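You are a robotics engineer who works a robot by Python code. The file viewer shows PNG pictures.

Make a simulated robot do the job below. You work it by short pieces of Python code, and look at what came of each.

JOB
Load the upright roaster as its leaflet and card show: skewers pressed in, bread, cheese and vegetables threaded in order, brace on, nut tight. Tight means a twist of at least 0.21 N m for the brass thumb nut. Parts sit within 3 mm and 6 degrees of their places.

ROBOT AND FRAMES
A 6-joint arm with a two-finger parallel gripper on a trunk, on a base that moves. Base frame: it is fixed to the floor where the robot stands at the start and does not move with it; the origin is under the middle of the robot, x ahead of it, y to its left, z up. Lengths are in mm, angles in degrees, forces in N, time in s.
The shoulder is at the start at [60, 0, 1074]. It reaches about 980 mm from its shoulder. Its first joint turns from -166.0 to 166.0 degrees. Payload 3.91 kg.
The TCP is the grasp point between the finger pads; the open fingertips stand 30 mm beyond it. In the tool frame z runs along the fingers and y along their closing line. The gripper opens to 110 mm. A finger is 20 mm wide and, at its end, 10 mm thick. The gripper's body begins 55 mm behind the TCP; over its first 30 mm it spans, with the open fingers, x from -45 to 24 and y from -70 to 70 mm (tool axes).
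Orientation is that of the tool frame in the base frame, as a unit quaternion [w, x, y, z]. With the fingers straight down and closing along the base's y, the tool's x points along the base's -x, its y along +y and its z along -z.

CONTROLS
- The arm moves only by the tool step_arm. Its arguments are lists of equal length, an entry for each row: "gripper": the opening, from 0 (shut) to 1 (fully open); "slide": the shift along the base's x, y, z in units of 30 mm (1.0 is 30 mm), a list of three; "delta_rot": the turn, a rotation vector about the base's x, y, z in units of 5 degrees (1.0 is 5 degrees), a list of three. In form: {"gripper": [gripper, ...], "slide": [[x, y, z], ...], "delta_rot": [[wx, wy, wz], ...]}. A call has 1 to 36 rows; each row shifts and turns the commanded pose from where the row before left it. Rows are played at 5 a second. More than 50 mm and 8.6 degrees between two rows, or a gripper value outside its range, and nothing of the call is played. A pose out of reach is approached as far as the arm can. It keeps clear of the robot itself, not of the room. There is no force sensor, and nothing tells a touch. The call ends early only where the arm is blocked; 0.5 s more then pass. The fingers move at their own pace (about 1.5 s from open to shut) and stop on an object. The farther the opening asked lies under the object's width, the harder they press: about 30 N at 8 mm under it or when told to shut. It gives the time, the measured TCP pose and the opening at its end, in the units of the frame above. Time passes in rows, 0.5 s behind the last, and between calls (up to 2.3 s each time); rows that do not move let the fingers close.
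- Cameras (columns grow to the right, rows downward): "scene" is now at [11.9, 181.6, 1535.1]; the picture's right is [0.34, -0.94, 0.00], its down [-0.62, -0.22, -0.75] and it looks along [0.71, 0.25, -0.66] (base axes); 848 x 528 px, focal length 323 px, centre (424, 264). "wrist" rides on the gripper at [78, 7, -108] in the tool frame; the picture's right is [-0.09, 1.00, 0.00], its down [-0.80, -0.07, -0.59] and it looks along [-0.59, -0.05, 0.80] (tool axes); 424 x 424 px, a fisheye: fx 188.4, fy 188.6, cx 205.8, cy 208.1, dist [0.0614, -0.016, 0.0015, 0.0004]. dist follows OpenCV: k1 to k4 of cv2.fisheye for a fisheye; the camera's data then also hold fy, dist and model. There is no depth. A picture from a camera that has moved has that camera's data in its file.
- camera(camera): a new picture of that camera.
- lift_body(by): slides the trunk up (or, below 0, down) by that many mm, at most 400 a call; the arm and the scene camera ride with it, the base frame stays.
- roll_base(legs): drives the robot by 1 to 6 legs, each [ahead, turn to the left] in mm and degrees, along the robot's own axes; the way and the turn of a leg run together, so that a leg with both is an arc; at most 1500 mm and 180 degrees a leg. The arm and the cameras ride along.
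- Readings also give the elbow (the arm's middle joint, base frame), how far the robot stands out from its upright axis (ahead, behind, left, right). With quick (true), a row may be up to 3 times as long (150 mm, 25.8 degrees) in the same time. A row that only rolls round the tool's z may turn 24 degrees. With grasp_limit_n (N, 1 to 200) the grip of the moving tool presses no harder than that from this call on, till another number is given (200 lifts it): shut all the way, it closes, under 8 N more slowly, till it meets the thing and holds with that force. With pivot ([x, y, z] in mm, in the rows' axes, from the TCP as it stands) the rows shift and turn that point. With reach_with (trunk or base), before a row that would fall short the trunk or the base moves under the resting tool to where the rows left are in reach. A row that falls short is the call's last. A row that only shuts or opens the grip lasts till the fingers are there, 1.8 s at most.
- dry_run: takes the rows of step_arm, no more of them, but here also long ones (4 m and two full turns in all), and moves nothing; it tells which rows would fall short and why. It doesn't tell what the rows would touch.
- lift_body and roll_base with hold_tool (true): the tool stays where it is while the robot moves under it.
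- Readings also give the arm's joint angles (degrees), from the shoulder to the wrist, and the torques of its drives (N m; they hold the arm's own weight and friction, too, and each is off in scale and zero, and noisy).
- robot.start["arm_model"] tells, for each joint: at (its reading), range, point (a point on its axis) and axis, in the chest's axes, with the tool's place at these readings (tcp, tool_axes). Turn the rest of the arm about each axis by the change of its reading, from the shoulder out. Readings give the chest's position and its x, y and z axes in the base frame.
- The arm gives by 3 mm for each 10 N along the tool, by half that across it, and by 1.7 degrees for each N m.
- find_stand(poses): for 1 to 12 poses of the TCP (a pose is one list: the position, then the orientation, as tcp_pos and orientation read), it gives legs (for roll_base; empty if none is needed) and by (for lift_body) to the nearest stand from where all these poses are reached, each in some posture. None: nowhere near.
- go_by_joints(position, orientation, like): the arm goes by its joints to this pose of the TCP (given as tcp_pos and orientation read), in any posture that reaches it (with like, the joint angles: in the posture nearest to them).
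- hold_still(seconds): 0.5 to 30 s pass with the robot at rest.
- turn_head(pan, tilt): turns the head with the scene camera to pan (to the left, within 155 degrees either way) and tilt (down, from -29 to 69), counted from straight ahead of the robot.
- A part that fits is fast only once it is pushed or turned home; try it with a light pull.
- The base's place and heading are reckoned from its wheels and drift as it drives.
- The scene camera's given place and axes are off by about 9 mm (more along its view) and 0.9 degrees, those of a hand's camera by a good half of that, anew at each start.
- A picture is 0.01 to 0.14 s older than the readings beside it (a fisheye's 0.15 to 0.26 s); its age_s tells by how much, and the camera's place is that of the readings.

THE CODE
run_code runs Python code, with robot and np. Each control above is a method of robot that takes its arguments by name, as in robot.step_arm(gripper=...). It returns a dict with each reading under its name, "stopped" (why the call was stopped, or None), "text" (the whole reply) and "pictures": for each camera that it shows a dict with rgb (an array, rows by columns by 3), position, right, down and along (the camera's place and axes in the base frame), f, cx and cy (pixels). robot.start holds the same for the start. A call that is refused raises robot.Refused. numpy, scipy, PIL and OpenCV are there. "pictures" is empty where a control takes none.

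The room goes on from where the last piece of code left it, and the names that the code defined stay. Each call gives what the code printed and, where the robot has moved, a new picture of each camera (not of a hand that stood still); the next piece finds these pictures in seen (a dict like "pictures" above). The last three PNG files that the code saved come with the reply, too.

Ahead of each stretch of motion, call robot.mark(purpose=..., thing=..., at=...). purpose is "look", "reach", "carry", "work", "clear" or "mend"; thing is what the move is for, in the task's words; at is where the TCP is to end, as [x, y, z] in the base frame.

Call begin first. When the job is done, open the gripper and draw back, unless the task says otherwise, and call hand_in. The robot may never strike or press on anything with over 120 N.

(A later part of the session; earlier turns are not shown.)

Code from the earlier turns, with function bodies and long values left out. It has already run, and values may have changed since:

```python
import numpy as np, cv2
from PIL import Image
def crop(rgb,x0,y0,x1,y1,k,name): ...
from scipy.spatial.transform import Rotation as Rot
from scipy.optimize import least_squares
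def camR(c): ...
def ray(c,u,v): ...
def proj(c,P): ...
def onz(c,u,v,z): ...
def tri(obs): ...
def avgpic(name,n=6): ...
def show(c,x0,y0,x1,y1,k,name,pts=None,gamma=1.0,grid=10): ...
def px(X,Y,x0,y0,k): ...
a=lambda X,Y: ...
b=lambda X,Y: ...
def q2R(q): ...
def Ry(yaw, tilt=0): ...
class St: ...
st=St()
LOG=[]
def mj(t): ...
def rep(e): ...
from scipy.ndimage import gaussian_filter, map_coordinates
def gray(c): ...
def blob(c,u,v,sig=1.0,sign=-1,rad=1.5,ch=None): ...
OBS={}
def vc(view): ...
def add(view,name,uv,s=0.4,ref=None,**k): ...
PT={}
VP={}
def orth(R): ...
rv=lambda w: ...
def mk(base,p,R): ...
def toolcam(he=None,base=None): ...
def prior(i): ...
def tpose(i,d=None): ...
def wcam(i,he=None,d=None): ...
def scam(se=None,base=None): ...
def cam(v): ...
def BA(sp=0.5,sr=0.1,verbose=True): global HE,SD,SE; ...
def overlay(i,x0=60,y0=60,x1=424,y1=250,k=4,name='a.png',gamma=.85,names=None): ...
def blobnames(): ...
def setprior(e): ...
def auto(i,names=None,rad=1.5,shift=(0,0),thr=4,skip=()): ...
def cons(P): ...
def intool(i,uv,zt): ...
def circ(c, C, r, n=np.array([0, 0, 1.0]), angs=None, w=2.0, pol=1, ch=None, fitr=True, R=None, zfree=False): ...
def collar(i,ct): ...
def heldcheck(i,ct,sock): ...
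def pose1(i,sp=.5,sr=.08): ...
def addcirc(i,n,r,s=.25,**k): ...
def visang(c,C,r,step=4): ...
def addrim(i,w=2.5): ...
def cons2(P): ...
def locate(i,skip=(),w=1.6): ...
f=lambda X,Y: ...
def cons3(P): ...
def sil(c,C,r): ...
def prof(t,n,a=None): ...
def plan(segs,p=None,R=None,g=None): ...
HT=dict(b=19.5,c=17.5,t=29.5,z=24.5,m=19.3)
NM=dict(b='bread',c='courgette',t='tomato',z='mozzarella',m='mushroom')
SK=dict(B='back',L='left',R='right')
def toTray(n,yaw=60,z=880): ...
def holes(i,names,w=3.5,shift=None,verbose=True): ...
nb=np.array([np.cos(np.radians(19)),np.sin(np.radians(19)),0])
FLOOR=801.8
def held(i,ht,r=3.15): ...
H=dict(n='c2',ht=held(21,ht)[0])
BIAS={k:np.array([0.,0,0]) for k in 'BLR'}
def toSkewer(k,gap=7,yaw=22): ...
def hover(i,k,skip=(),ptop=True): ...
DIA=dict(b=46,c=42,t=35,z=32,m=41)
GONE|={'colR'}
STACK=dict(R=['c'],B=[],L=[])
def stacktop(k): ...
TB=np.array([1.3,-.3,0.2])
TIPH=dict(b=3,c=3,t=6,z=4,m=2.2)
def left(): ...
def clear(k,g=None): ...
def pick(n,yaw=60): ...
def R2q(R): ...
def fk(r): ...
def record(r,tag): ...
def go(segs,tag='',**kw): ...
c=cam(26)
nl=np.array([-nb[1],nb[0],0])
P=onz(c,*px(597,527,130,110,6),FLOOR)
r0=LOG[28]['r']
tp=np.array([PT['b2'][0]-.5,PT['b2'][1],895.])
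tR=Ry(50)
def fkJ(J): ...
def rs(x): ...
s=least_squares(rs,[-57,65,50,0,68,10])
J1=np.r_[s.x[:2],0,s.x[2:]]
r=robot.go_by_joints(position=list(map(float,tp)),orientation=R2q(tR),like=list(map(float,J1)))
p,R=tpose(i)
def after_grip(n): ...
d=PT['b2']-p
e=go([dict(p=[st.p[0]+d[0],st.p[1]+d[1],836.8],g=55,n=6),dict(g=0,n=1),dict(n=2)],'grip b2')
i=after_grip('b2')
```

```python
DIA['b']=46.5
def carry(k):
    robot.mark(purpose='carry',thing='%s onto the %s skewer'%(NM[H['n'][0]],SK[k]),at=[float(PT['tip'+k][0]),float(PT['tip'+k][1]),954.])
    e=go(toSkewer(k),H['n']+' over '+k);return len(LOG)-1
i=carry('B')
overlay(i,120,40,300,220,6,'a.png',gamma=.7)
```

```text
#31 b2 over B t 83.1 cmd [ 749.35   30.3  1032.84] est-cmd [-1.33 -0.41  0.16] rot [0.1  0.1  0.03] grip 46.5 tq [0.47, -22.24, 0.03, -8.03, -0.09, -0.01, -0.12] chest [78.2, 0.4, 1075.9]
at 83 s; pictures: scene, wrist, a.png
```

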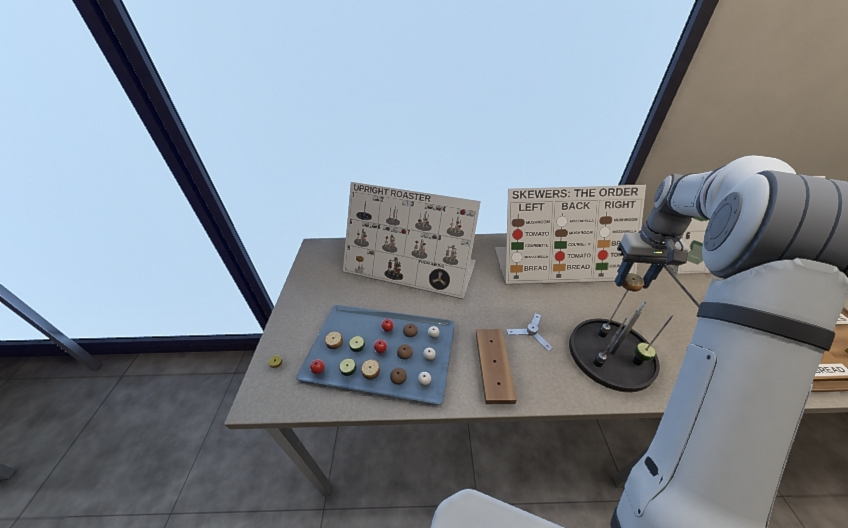

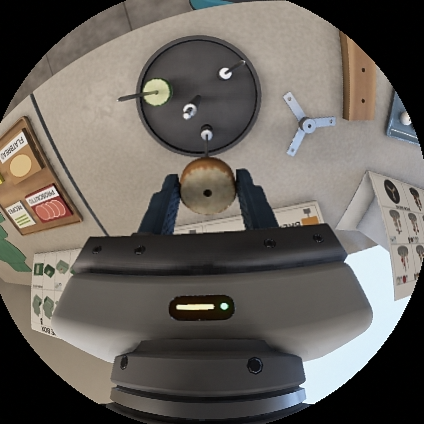

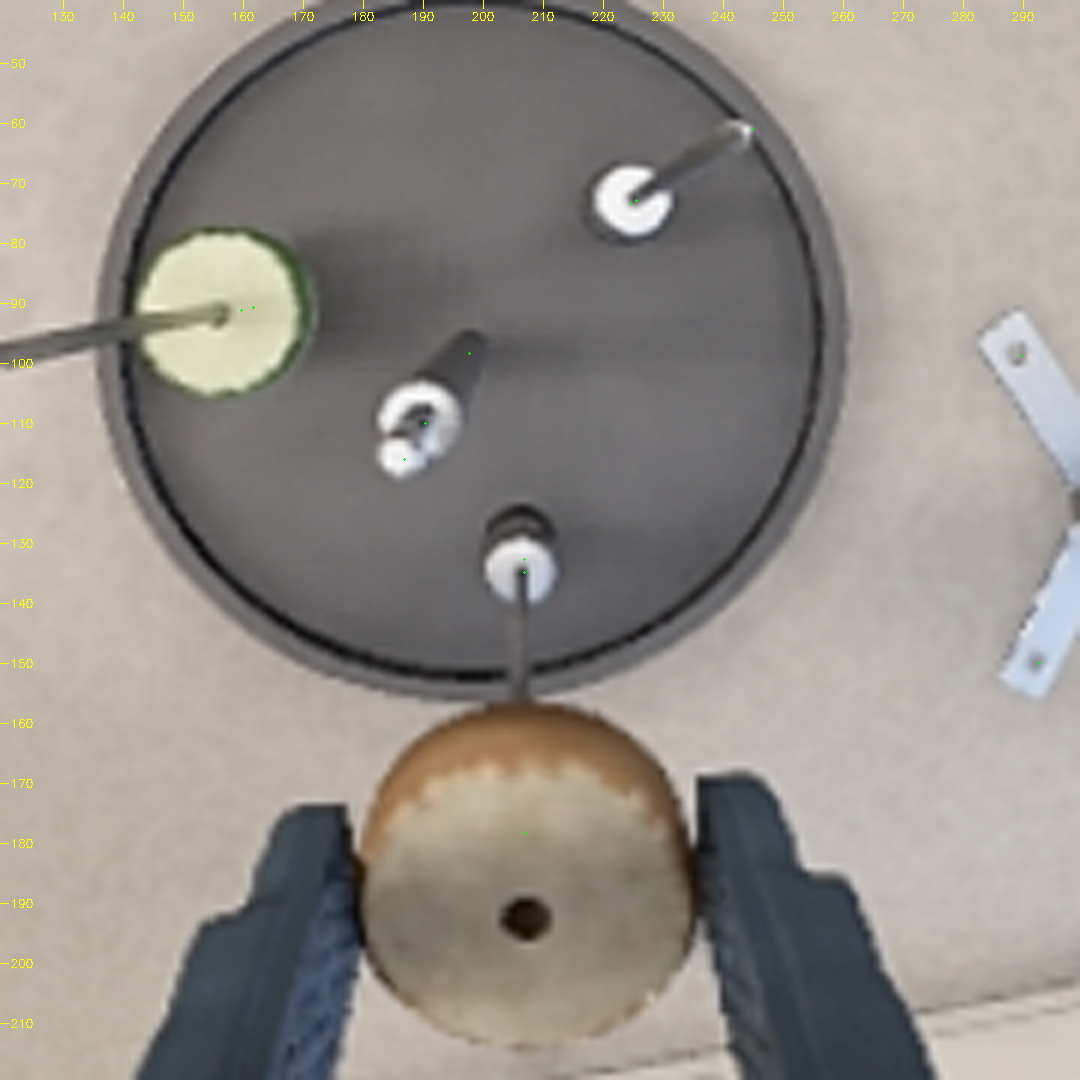

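```python
LOBS={}
def occluded(uv,i):
    g=LOG[i]['r']['grip_width'];u,v=uv[:,0],uv[:,1]
    hw=g*.63+14+(v-168).clip(0)*.42
    return (v>229-(u-210)*.05)|((v>150)&(np.abs(u-207)<hw)&(v>150+np.abs(u-207)*.35))|(np.hypot(u-206,v-208)>208)|(v<3)
def rods(i,w=2.5,verbose=True):
    c=cam(i);im=c['rgb'].astype(float);L=[];out=[]
    items=[(k,PT['tip'+k],2.0,z0,z0+22) for k in 'BLR' for z0 in (962,938,914,890) if z0>stacktop(k)+8]+[('P',PT['psh'],6.0,z0,z0+25) for z0 in (935,905)]+[('T',PT['psh'],2.9,978,997)]
    for k,T,r,z0,z1 in items:
        P=np.c_[np.tile(T[:2],(14,1)),np.linspace(z0,z1,14)];uv=proj(c,P)
        if occluded(uv,i).any() or np.linalg.norm(uv[-1]-uv[0])<3: continue
        t=uv[-1]-uv[0];t/=np.linalg.norm(t);n=np.array([-t[1],t[0]])
        e=np.cross(P[7]-c['position'],[0,0,1]);e/=np.linalg.norm(e)
        hw=np.abs((proj(c,P+r*e)-uv)@n);ds=np.arange(-w,w+.01,.1)
        def samp(off):
            Q=uv[None]+n*off[...,None];return np.stack([map_coordinates(im[...,j],[Q[...,1],Q[...,0]],order=1) for j in range(3)],-1)
        sc=1
        for sg in(-1,1):
            o=ds[:,None]+sg*hw[None];sc=sc*np.sqrt(np.linalg.norm(samp(o+.5)-samp(o-.5),axis=-1)).mean(1)
        j=sc.argmax()
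        if 0<j<len(ds)-1 and sc[j]>14:
            L.append((P[7],n,uv[7]+n*ds[j],.35));out.append((k,z0,round(ds[j],1),round(sc[j])))
    LOBS[i]=L
    if verbose: print('rods',out)
def pose1(i,sp=.5,sr=.08,verbose=True):
    L=[(PT[n],o) for (v,n),o in OBS.items() if v==i and n in PT];LL=LOBS.get(i,[])
    if not L and not LL: return
    P=np.array([l[0] for l in L]).reshape(-1,3);O=np.array([l[1] for l in L]).reshape(-1,3)
    def f(d):
        c=wcam(i,None,d);o=[d[:3]/sp,d[3:]/sr]
        if len(L): o.append(((proj(c,P)-O[:,:2])/O[:,2:]).ravel())
        o.append([(proj(c,l[0])-l[2])@l[1]/l[3] for l in LL]);return np.concatenate(o)
    s=least_squares(f,np.zeros(6),loss='soft_l1',f_scale=1.5);VP[i]=s.x
    if verbose: print('pose',i,s.x,'res',s.fun[6:].round(1))
def locate(i,skip=()):
    for it in range(3):
        for n,r,w,s_,kw in [('ptop',2.05,2.2,.45,{}),('psh',5.9,2.5,.45,{})]+[('col'+k,8.65,2.5,.25,{}) for k in 'BLR' if not STACK[k]]:
            c=cam(i);OBS.pop((i,n),None)
            if n in skip or n in GONE or occluded(proj(c,PT[n][None]),i)[0]: continue
            C,r_,rms=circ(c,PT[n],r,fitr=False,w=w)
            if rms<.33: OBS[(i,n)]=tuple(proj(c,C))+(s_,)
        if 'hub' not in GONE:
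            c=cam(i);uv=proj(c,PT['hub']);u,z=blob(c,*uv,sig=max(1,2.6*188/np.linalg.norm(PT['hub']-c['position'])),rad=2.4,ch=0)
            if z>30: OBS[(i,'hub')]=u+(.25,)
        if it:
            rods(i,2.0,it==2)
            c=cam(i);A=visang(c,PT['rim'],96.2);C,r,rms=circ(c,PT['rim'],96.2,angs=A,w=1.5,pol=-1,fitr=False)
            if rms<.36: OBS[(i,'rim')]=tuple(proj(c,C))+(.3,)
        pose1(i,1.,.12,it==2)
    print([n for v,n in OBS if v==i])
def hover(i,k,skip=()):
    locate(i,skip)
    p,R=tpose(i);h,r,rms=held(i,H['ht']);hb=p+R@(h+[0,0,HT[H['n'][0]]])
    print('held',h,round(r,2),round(rms,2),'was',H['ht']);d=PT['tip'+k]-hb;print('tip - hole bottom',d,'true-cmd',p-LOG[i]['cp']);return d
d=hover(31,'B')
```

```text
rods [('L', 962, np.float64(0.0), 15), ('L', 938, np.float64(-0.3), 19), ('L', 914, np.float64(-0.3), 20), ('R', 962, np.float64(0.0), 111), ('R', 938, np.float64(0.0), 96), ('R', 914, np.float64(0.1), 38), ('R', 890, np.float64(0.0), 133), ('P', 935, np.float64(0.0), 58), ('T', 978, np.float64(-0.6), 90)]
pose 31 [ 0.09  0.77 -0.06  0.02  0.04  0.06] res [ 0.  -1.  -0.2  0.1  0.3  0.6  0.1 -0.7  0.6  0.5 -0.2 -0.6  0.   0.9  0.9  0.   0.  -0.3  0.  -0.   1.7]
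['hub', 'rim', 'ptop', 'psh', 'colB', 'colL']
held [-1.45 -0.27 15.41] 3.29 0.14 was [-1.43 -0.33 15.41]
tip - hole bottom [ 1.32 -0.5  -7.1 ] true-cmd [-1.23  0.36  0.1 ]
at 83 s; pictures: none, as the robot has not moved
```

```python
def thread(k,d,yawok=True):
    assert np.hypot(d[0],d[1])<4.5,d
    t=H['n'][0];zb=H['ht'][2]+HT[t]
    z=max(945 if k=='B' else 954,stacktop(k)+zb+1.5)
    q=st.p+[d[0],d[1],0];n2=int(np.ceil((q[2]-z)/14))+2
    e=go([dict(p=q,n=2),dict(p=[q[0],q[1],q[2]-14],n=5,ov=1),dict(p=[q[0],q[1],z],n=n2,ov=2)],'thread '+H['n']+' on '+k)
    i=len(LOG)-1;dz=e['pp'][2]-z
    if dz>2.5: raise RuntimeError('resistance')
    STACK[k].append(t);GONE.add('col'+k)
    return i
def finish(k,d):
    i=thread(k,d);show(LOG[i]['W'],140,110,280,240,5,'a.png',gamma=.7,grid=0)
    clear(k,DIA[H['n'][0]]+9);return len(LOG)-1
def roast(i,name='b.png'):
    a_=cv2.resize(LOG[i]['W']['rgb'][40:240,90:320],None,fx=4,fy=4,interpolation=cv2.INTER_CUBIC)
    b_=cv2.resize(LOG[i]['S']['rgb'][280:394,565:680],None,fx=7,fy=7,interpolation=cv2.INTER_CUBIC)
    b_=np.pad(b_,((0,2),(0,0),(0,0)));Image.fromarray((255*(np.hstack([a_,b_])/255.)**.8).astype(np.uint8)).save(name)
i=finish('B',d);roast(i)
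```

```text
#32 thread b2 on B t 86.1 cmd [750.67  29.8  945.  ] est-cmd [-0.49  0.7   0.43] rot [0.02 0.13 0.06] grip 46.5 tq [-0.24, -24.46, -0.06, -7.35, 0.06, -0.1, -0.12] chest [78.2, 0.4, 1075.9]
#33 clear B t 87.9 cmd [ 750.67   29.8  1046.  ] est-cmd [-1.54  1.65  0.24] rot [0.01 0.11 0.05] grip 55.5 tq [0.85, -22.84, 0.0, -8.46, -0.05, 0.14, -0.14] chest [78.2, 0.4, 1075.9]
at 88 s; pictures: scene, wrist, a.png, b.png
```

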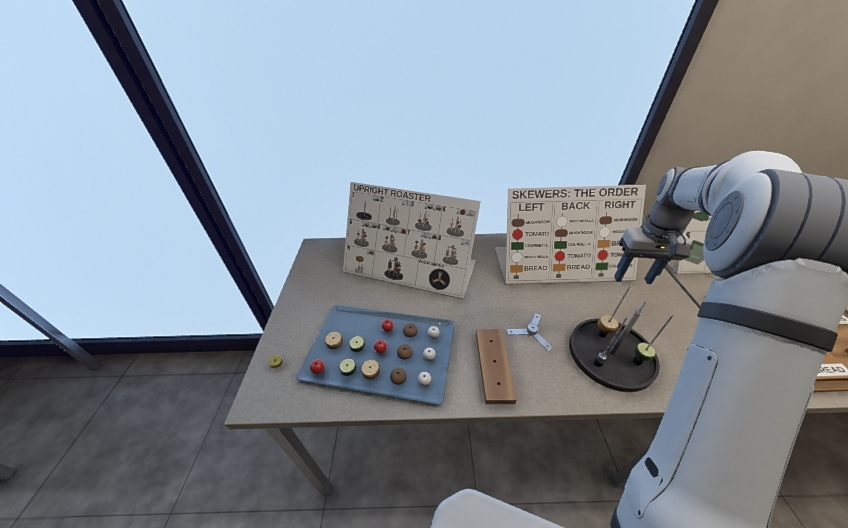

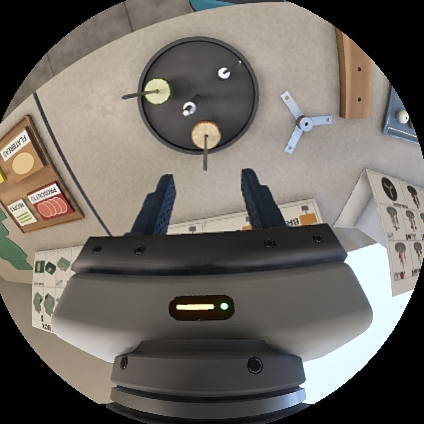

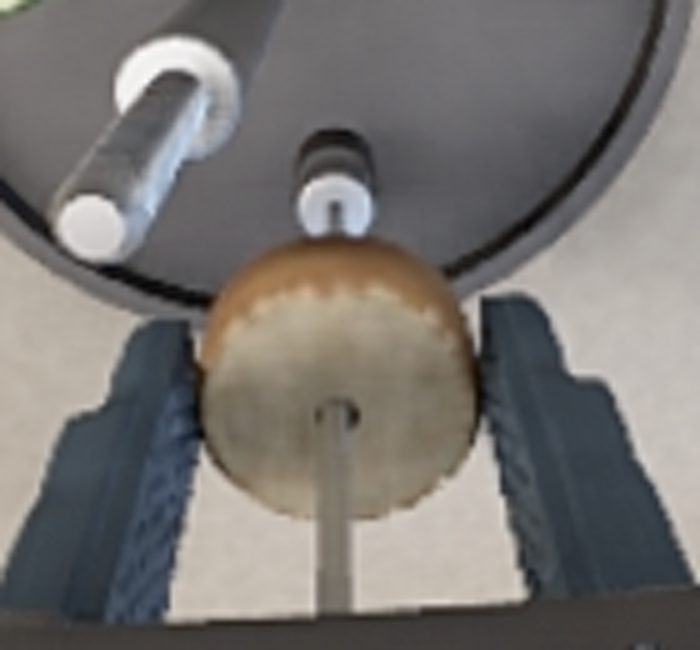

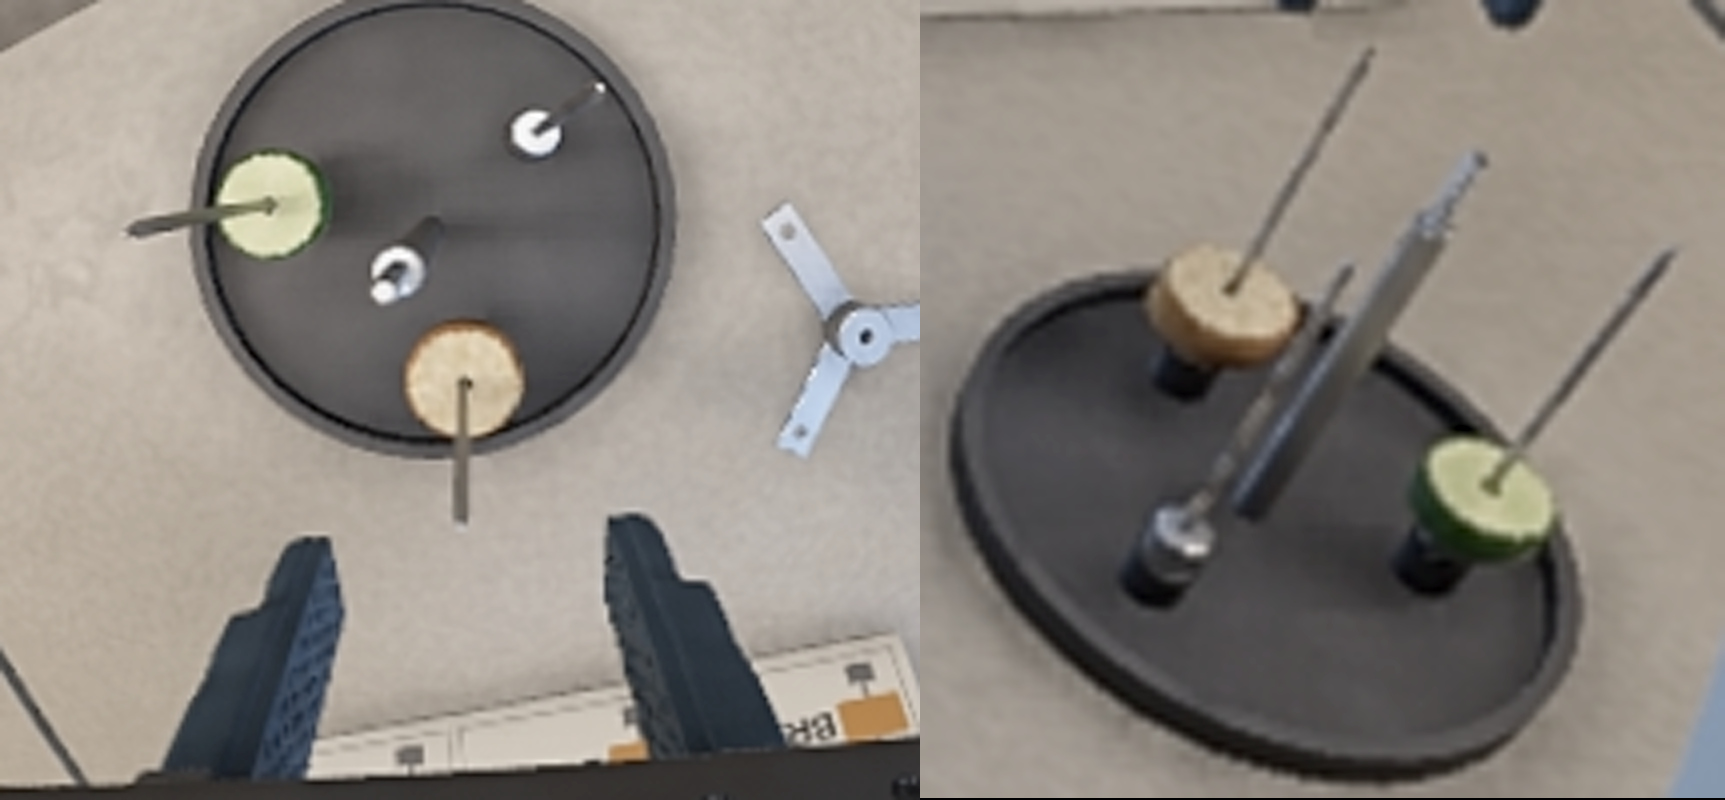

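```python
def clearance(n,yaw,g):
    R=Ry(yaw);best=99
    for m in left():
        if m==n: continue
        q=R.T@(PT[m]-PT[n]);dx=max(abs(q[0])-10,0);y=abs(q[1]);dy=max(g/2-y,y-(g/2+17),0);best=min(best,np.hypot(dx,dy)-DIA[m[0]]/2)
    return best
def pick(n,yaw=55,tiph=None):
    g=DIA[n[0]]+11;cl=clearance(n,yaw,g);print('clearance',cl);assert cl>4
    t=PT[n]-TB;zg=FLOOR+(tiph or TIPH[n[0]])+30-TB[2];d=np.linalg.norm((t-st.p)[:2]);N=int(np.ceil(d/44))+4
    segs=[dict(p=[t[0],t[1],st.p[2]],R=Ry(yaw),g=g,n=N,a=4),dict(p=[t[0],t[1],885],n=N-3,t0=4),dict(p=[t[0],t[1],zg],n=6,ov=2),dict(n=1),dict(g=0,n=1),dict(n=2)]
    robot.mark(purpose='reach',thing=NM[n[0]],at=[float(t[0]),float(t[1]),zg])
    rows,P,_,_=plan(segs);P=np.array(P)
    off=np.linalg.norm(P[:,:2]-t[:2],axis=1);assert off[P[:,2]<872].max()<.6,off[P[:,2]<872]
    go(segs,'grip '+n);return after_grip(n)
TB=np.array([0,-.5,0.])
TIPH['b']=4
i=pick('b0',60)
overlay(i,130,110,290,240,5,'a.png')
```

```text
clearance 5.43968605256876
#34 grip b0 t 94.7 cmd [353.32 522.22 835.8 ] est-cmd [-0.92  0.8   0.59] rot [-0.17  0.04  0.13] grip 45.9 tq [0.18, -23.14, 0.08, -5.59, -0.08, 0.04, -0.1] chest [78.0, 0.4, 1075.9]
pose 34 [-0.2  -0.34 -0.74 -0.    0.07  0.06] res [-0.2 -0.1 -0.5  0.1 -0.  -0.4  0.7 -0.1  0.2  0.2]
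true-cmd [-1.12  0.46 -0.14] expected [ 0.22 -1.46 14.45] held (array([ 0.23, -0.25, 14.45]), np.float64(3.3527353436268186), 0.16640471488332856)
at 95 s; pictures: scene, wrist, a.png
```

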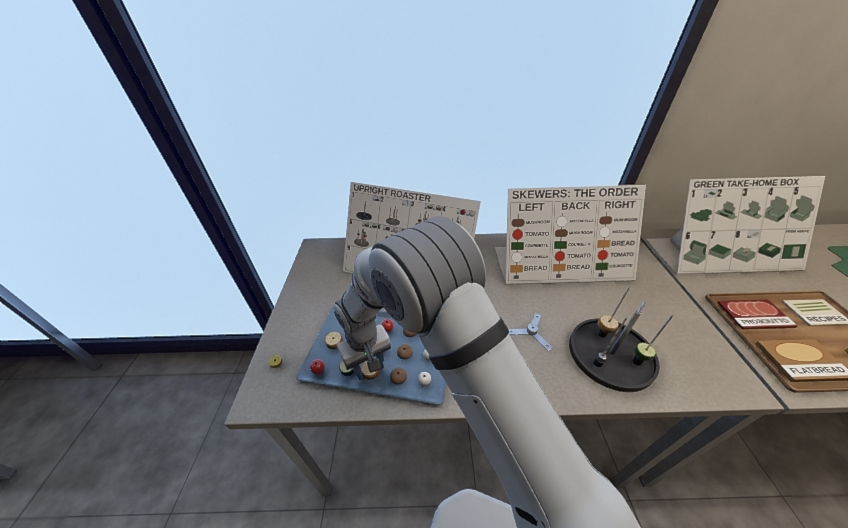

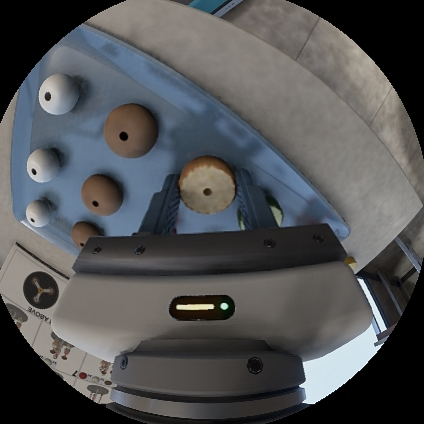

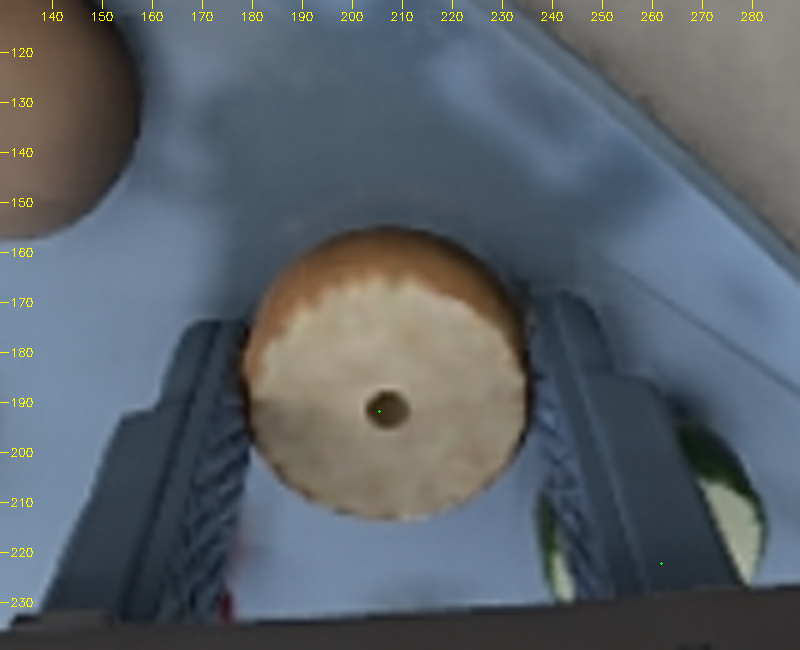

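```python
for q in[(610,255),(795,385)]:
    P=onz(cam(34),*px(*q,130,110,5),FLOOR);print('near rim foot',(P-PT['b0'])@nb,(P-PT['t0'])@nb)
BIAS.update(B=np.array([-1,.7,0]),L=np.array([-1,.6,0]),R=np.array([-.6,.6,0]))
TB=np.array([-1.1,.2,0.])
i=carry('L');d=hover(i,'L')
overlay(i,90,80,270,240,5,'a.png',gamma=.7)
```

```text
near rim foot -36.73637454382226 -17.68386161884278
near rim foot -40.44335981575548 -21.390846890776004
#35 b0 over L t 99.7 cmd [ 651.03   27.11 1031.67] est-cmd [ 0.4 -0.   0.9] rot [-0.07 -0.02  0.02] grip 45.9 tq [0.13, -18.9, -0.03, -7.32, -0.11, 0.07, -0.08] chest [78.2, 0.4, 1075.9]
rods [('R', 962, np.float64(0.0), 79), ('R', 938, np.float64(-0.1), 83), ('R', 914, np.float64(0.0), 69), ('R', 890, np.float64(0.0), 39)]
pose 35 [-0.37  0.18  0.88  0.06 -0.    0.05] res [ 0.9 -0.1  0.1  1.  -0.2 -0.2  0.   0.3  0.   0. ]
['hub', 'rim', 'colL']
held [ 0.21 -0.28 14.45] 3.33 0.16 was [ 0.23 -0.25 14.45]
tip - hole bottom [-1.08  0.45 -8.77] true-cmd [0.03 0.18 1.77]
at 100 s; pictures: scene, wrist, a.png
```

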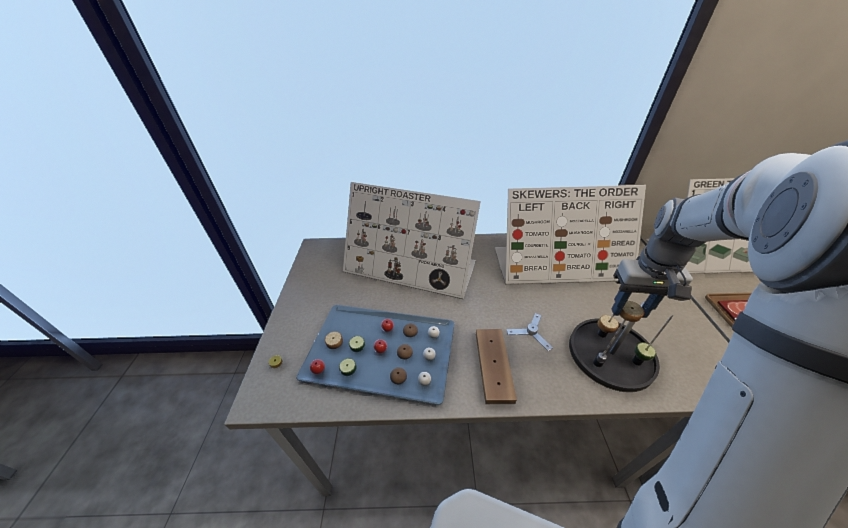

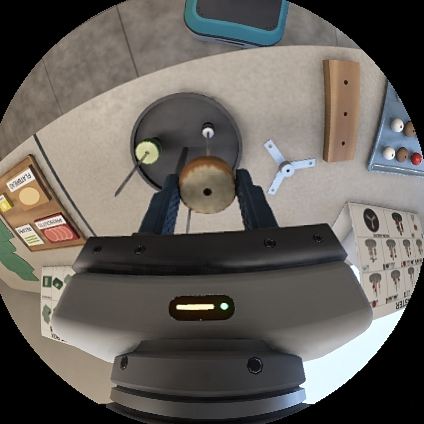

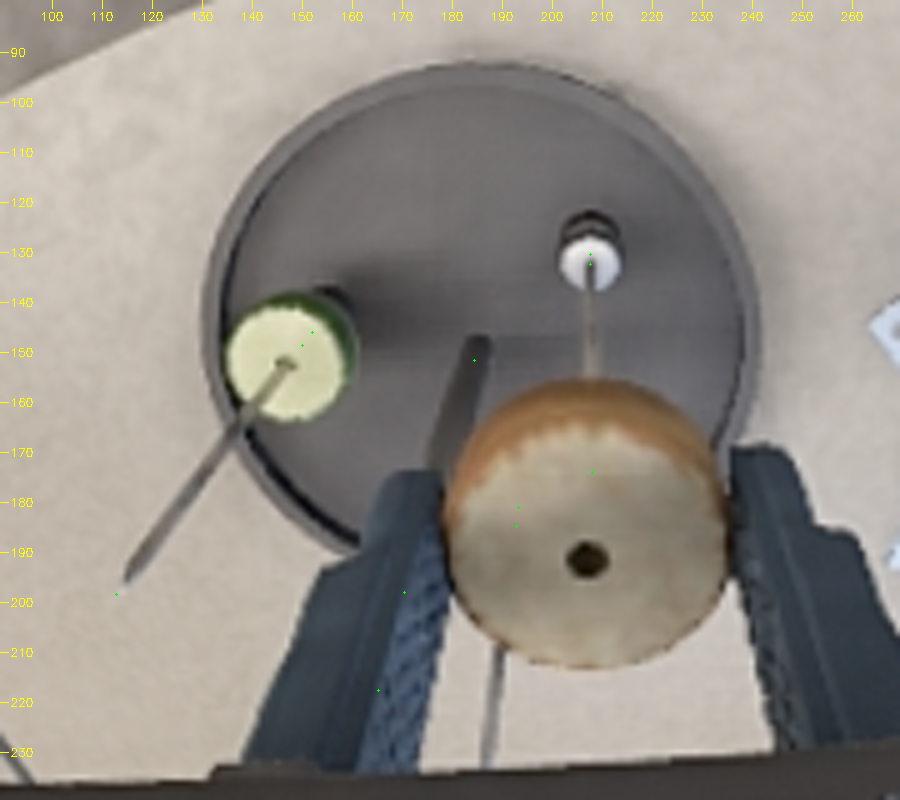

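```python
BIAS['L']=np.array([0,.3,0])
i=finish('L',d);roast(i)
```

```text
#36 thread b0 on L t 102.5 cmd [649.96  27.56 954.  ] est-cmd [0.11 0.33 0.9 ] rot [-0.09 -0.02  0.01] grip 45.9 tq [0.57, -19.43, 0.02, -6.72, -0.08, 0.08, -0.13] chest [78.2, 0.4, 1075.9]
#37 clear L t 104.3 cmd [ 649.96   27.56 1046.  ] est-cmd [-0.83  0.32  1.36] rot [-0.06 -0.03  0.06] grip 55.8 tq [0.54, -17.38, 0.0, -7.87, -0.1, 0.15, -0.12] chest [78.1, 0.5, 1075.9]
at 104 s; pictures: scene, wrist, a.png, b.png
```

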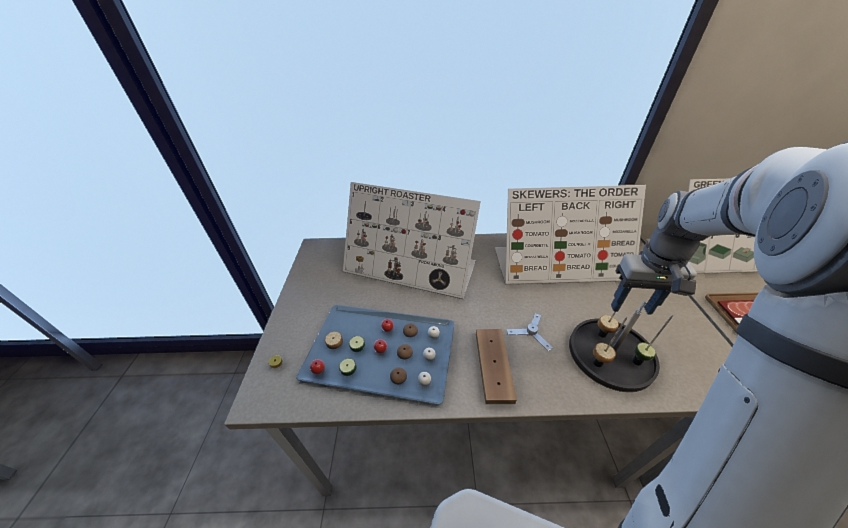

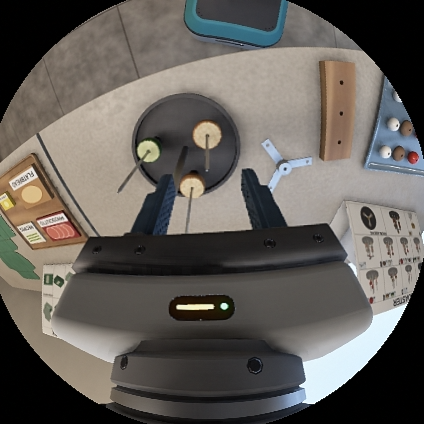

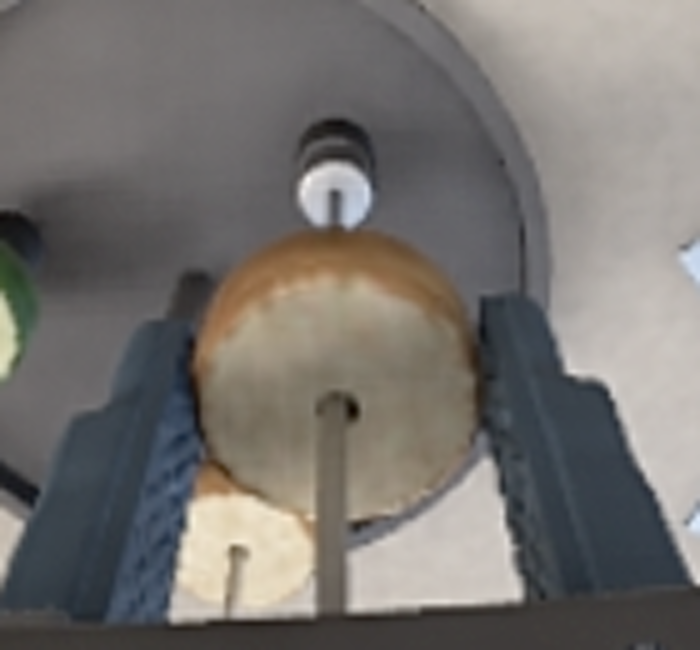

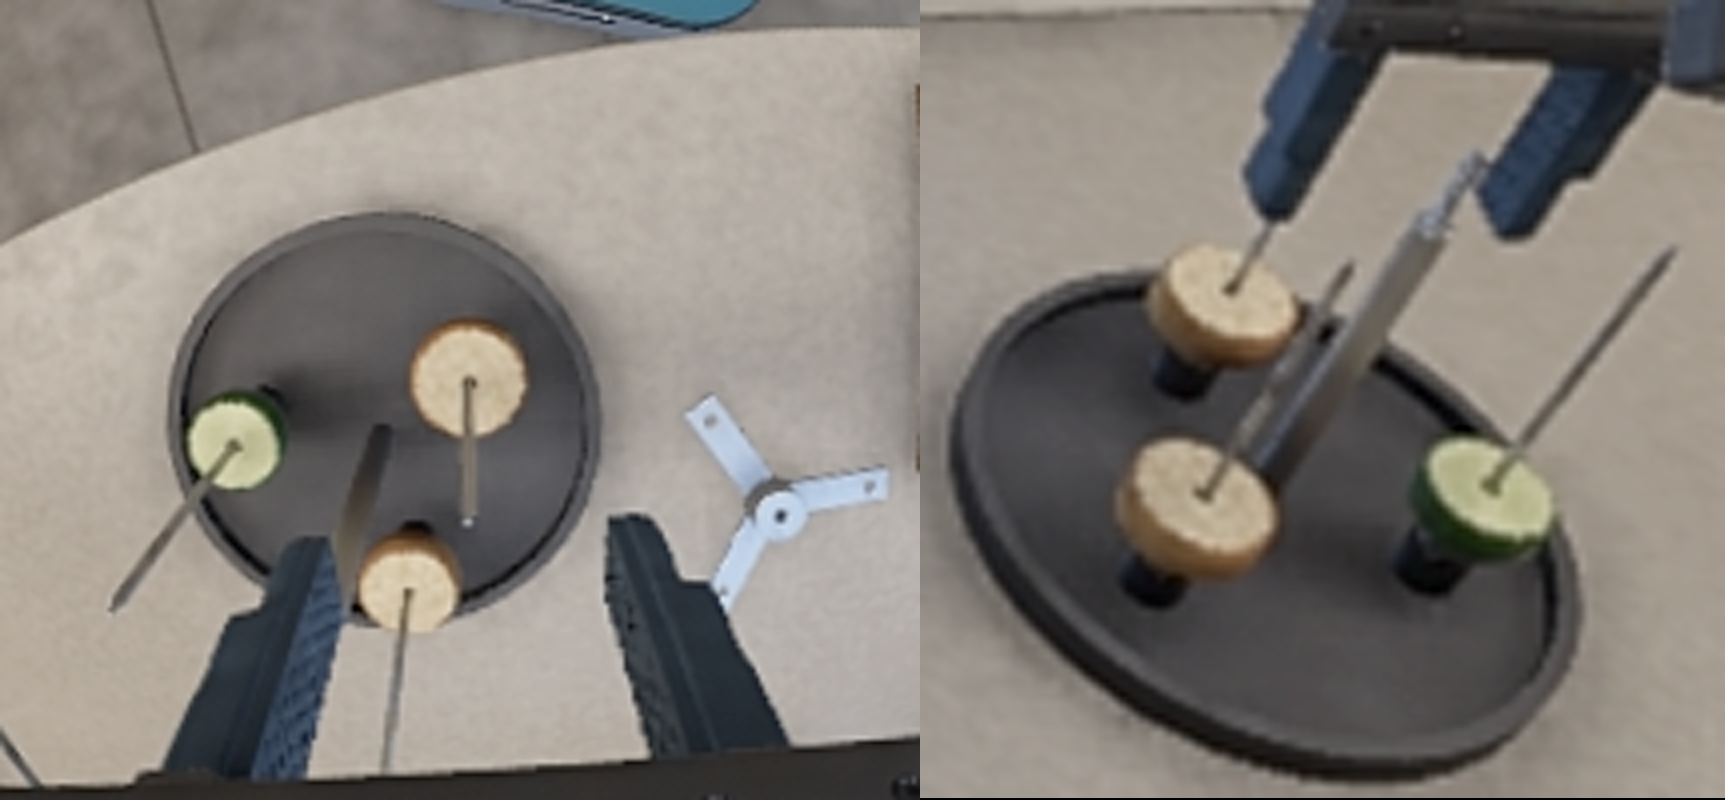

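```python
show(LOG[37]['S'],500,180,650,290,7,'b.png',grid=0)
i=pick('t2',50)
overlay(i,130,110,290,240,5,'a.png')
```

```text
clearance 8.479576900912289
#38 grip t2 t 110.7 cmd [485.4  560.11 837.8 ] est-cmd [-1.62  0.11  0.29] rot [ 0.15 -0.2  -0.3 ] grip 35.9 tq [0.31, -27.18, 0.05, -7.12, -0.08, 0.16, -0.08] chest [78.2, 0.5, 1075.9]
pose 38 [-0.32 -0.33 -0.33  0.04  0.05  0.16] res [ 0.4 -0.1  0.2 -0.3 -0.2 -0.2 -0.2 -0.3 -0.   0.1  0.7  0.5 -0.5  0.2]
true-cmd [-1.94 -0.22 -0.04] expected [-0.83 -0.37  6.76] held (array([-1.21, -0.31,  6.76]), np.float64(3.2564183856861), 0.13483647744499302)
at 111 s; pictures: scene, wrist, b.png, a.png
```

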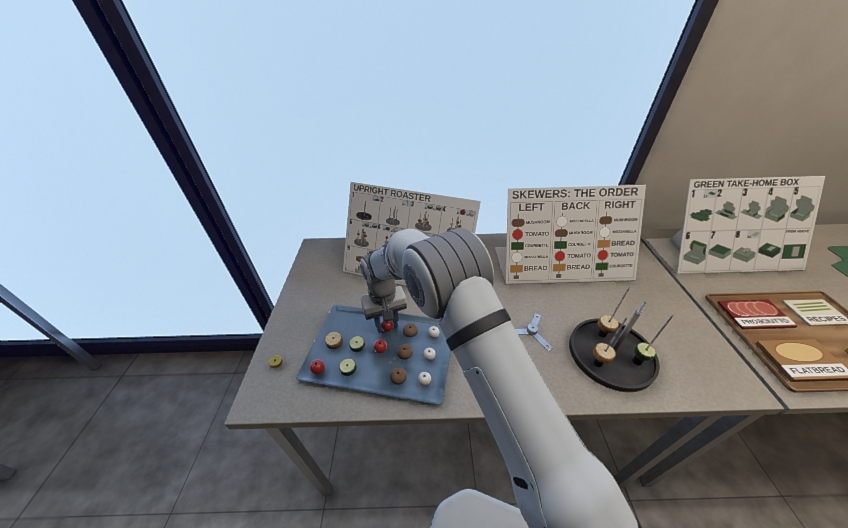

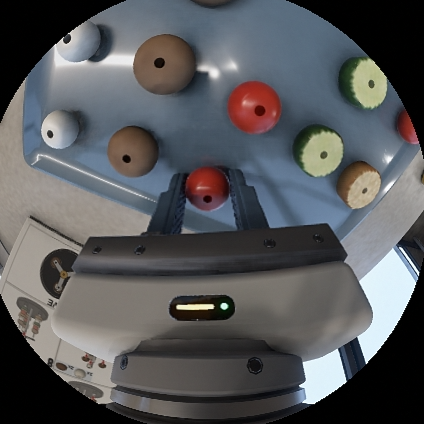

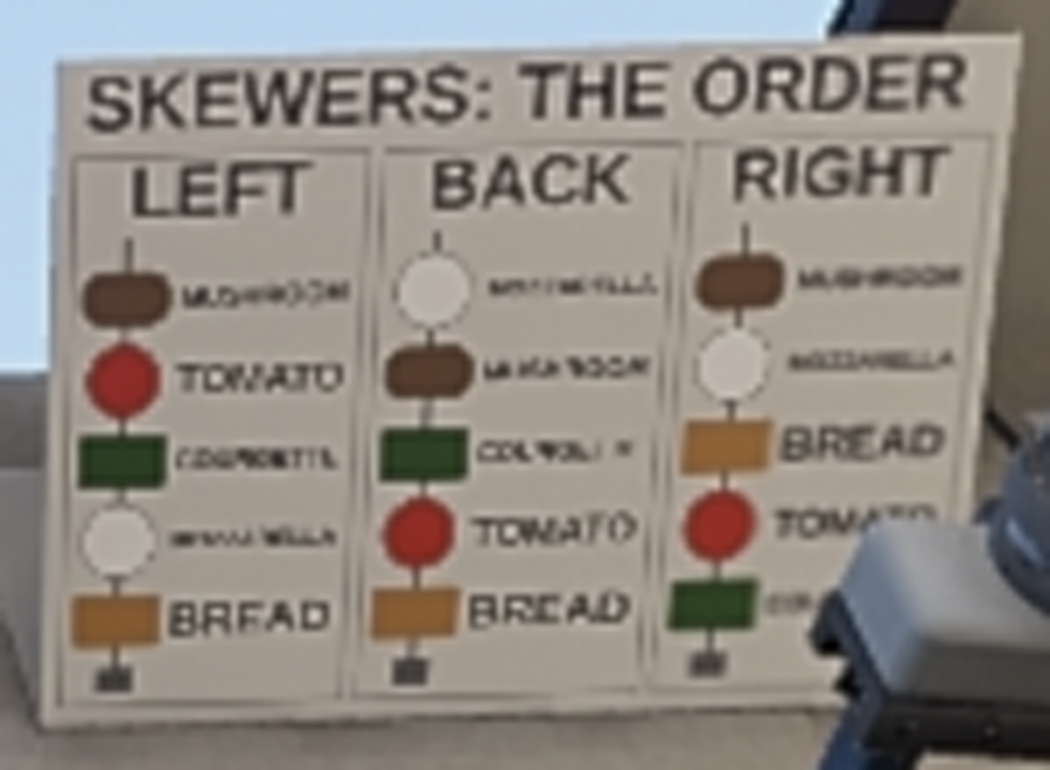

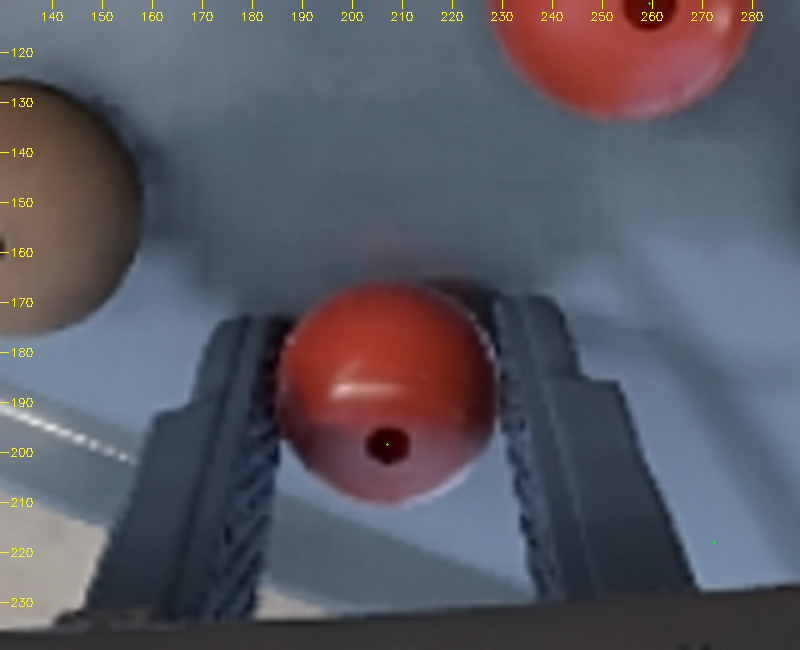

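```python
DIA['t']=36
def place(k):
    i=carry(k);d=hover(i,k);h=held(i,H['ht'])[0]
    nf=2*len([1 for v,n in OBS if v==i])+len(LOBS[i])
    overlay(i,90,60,330,240,4,'c.png',gamma=.7,names=[n for n in PT if n[:3] in('tip','pto','psh','hub') and n[-1] not in '123'])
    assert np.linalg.norm(h-H['ht'])<.8,'piece moved in the grip'
    assert nf>=6 and np.hypot(*d[:2])<3 and np.abs(VP[i][:3]).max()<2.6,'unsure fit'
    BIAS[k][:2]=.5*BIAS[k][:2]+.5*(tpose(i)[0]-LOG[i]['cp'])[:2]
    j=finish(k,d+[0.1,-.3,0]);roast(j)
place('B')
```

```text
#39 t2 over B t 115.9 cmd [ 750.56   29.67 1034.18] est-cmd [-1.32 -1.13  0.27] rot [ 0.04 -0.09 -0.13] grip 35.9 tq [-0.08, -22.62, -0.04, -7.91, -0.12, -0.01, -0.06] chest [78.2, 0.4, 1075.9]
rods [('B', 890, np.float64(0.4), 112), ('L', 962, np.float64(0.2), 40), ('L', 938, np.float64(0.1), 121), ('L', 914, np.float64(0.0), 77), ('R', 962, np.float64(0.0), 110), ('R', 938, np.float64(0.1), 61), ('R', 914, np.float64(0.1), 52), ('R', 890, np.float64(0.2), 119), ('P', 935, np.float64(0.1), 93), ('T', 978, np.float64(-0.5), 72)]
pose 39 [ 0.75  0.07  0.7   0.11 -0.02  0.1 ] res [ 0.3  0.4 -0.1 -0.   0.3  1.   0.3 -0.5 -1.1 -0.6 -0.3 -0.   0.  -0.3 -0.3 -0.6 -0.2  1.5]
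['hub', 'rim', 'ptop', 'psh']
held [-1.26 -0.17  6.76] 3.18 0.12 was [-1.21 -0.31  6.76]
tip - hole bottom [-0.49  1.51 -7.97] true-cmd [-0.58 -1.06  0.97]
#40 thread t2 on B t 118.8 cmd [750.17  30.88 945.  ] est-cmd [-0.65 -1.03  0.43] rot [ 0.07 -0.09 -0.09] grip 35.9 tq [0.85, -24.01, -0.05, -7.26, -0.08, -0.01, -0.14] chest [78.3, 0.5, 1075.9]
#41 clear B t 120.6 cmd [ 750.17   30.88 1046.  ] est-cmd [-0.4  -1.19  0.01] rot [ 0.03 -0.15 -0.05] grip 45.1 tq [0.71, -22.29, -0.02, -8.38, -0.08, 0.16, -0.14] chest [78.2, 0.4, 1075.9]
at 121 s; pictures: scene, wrist, c.png, a.png, b.png
```

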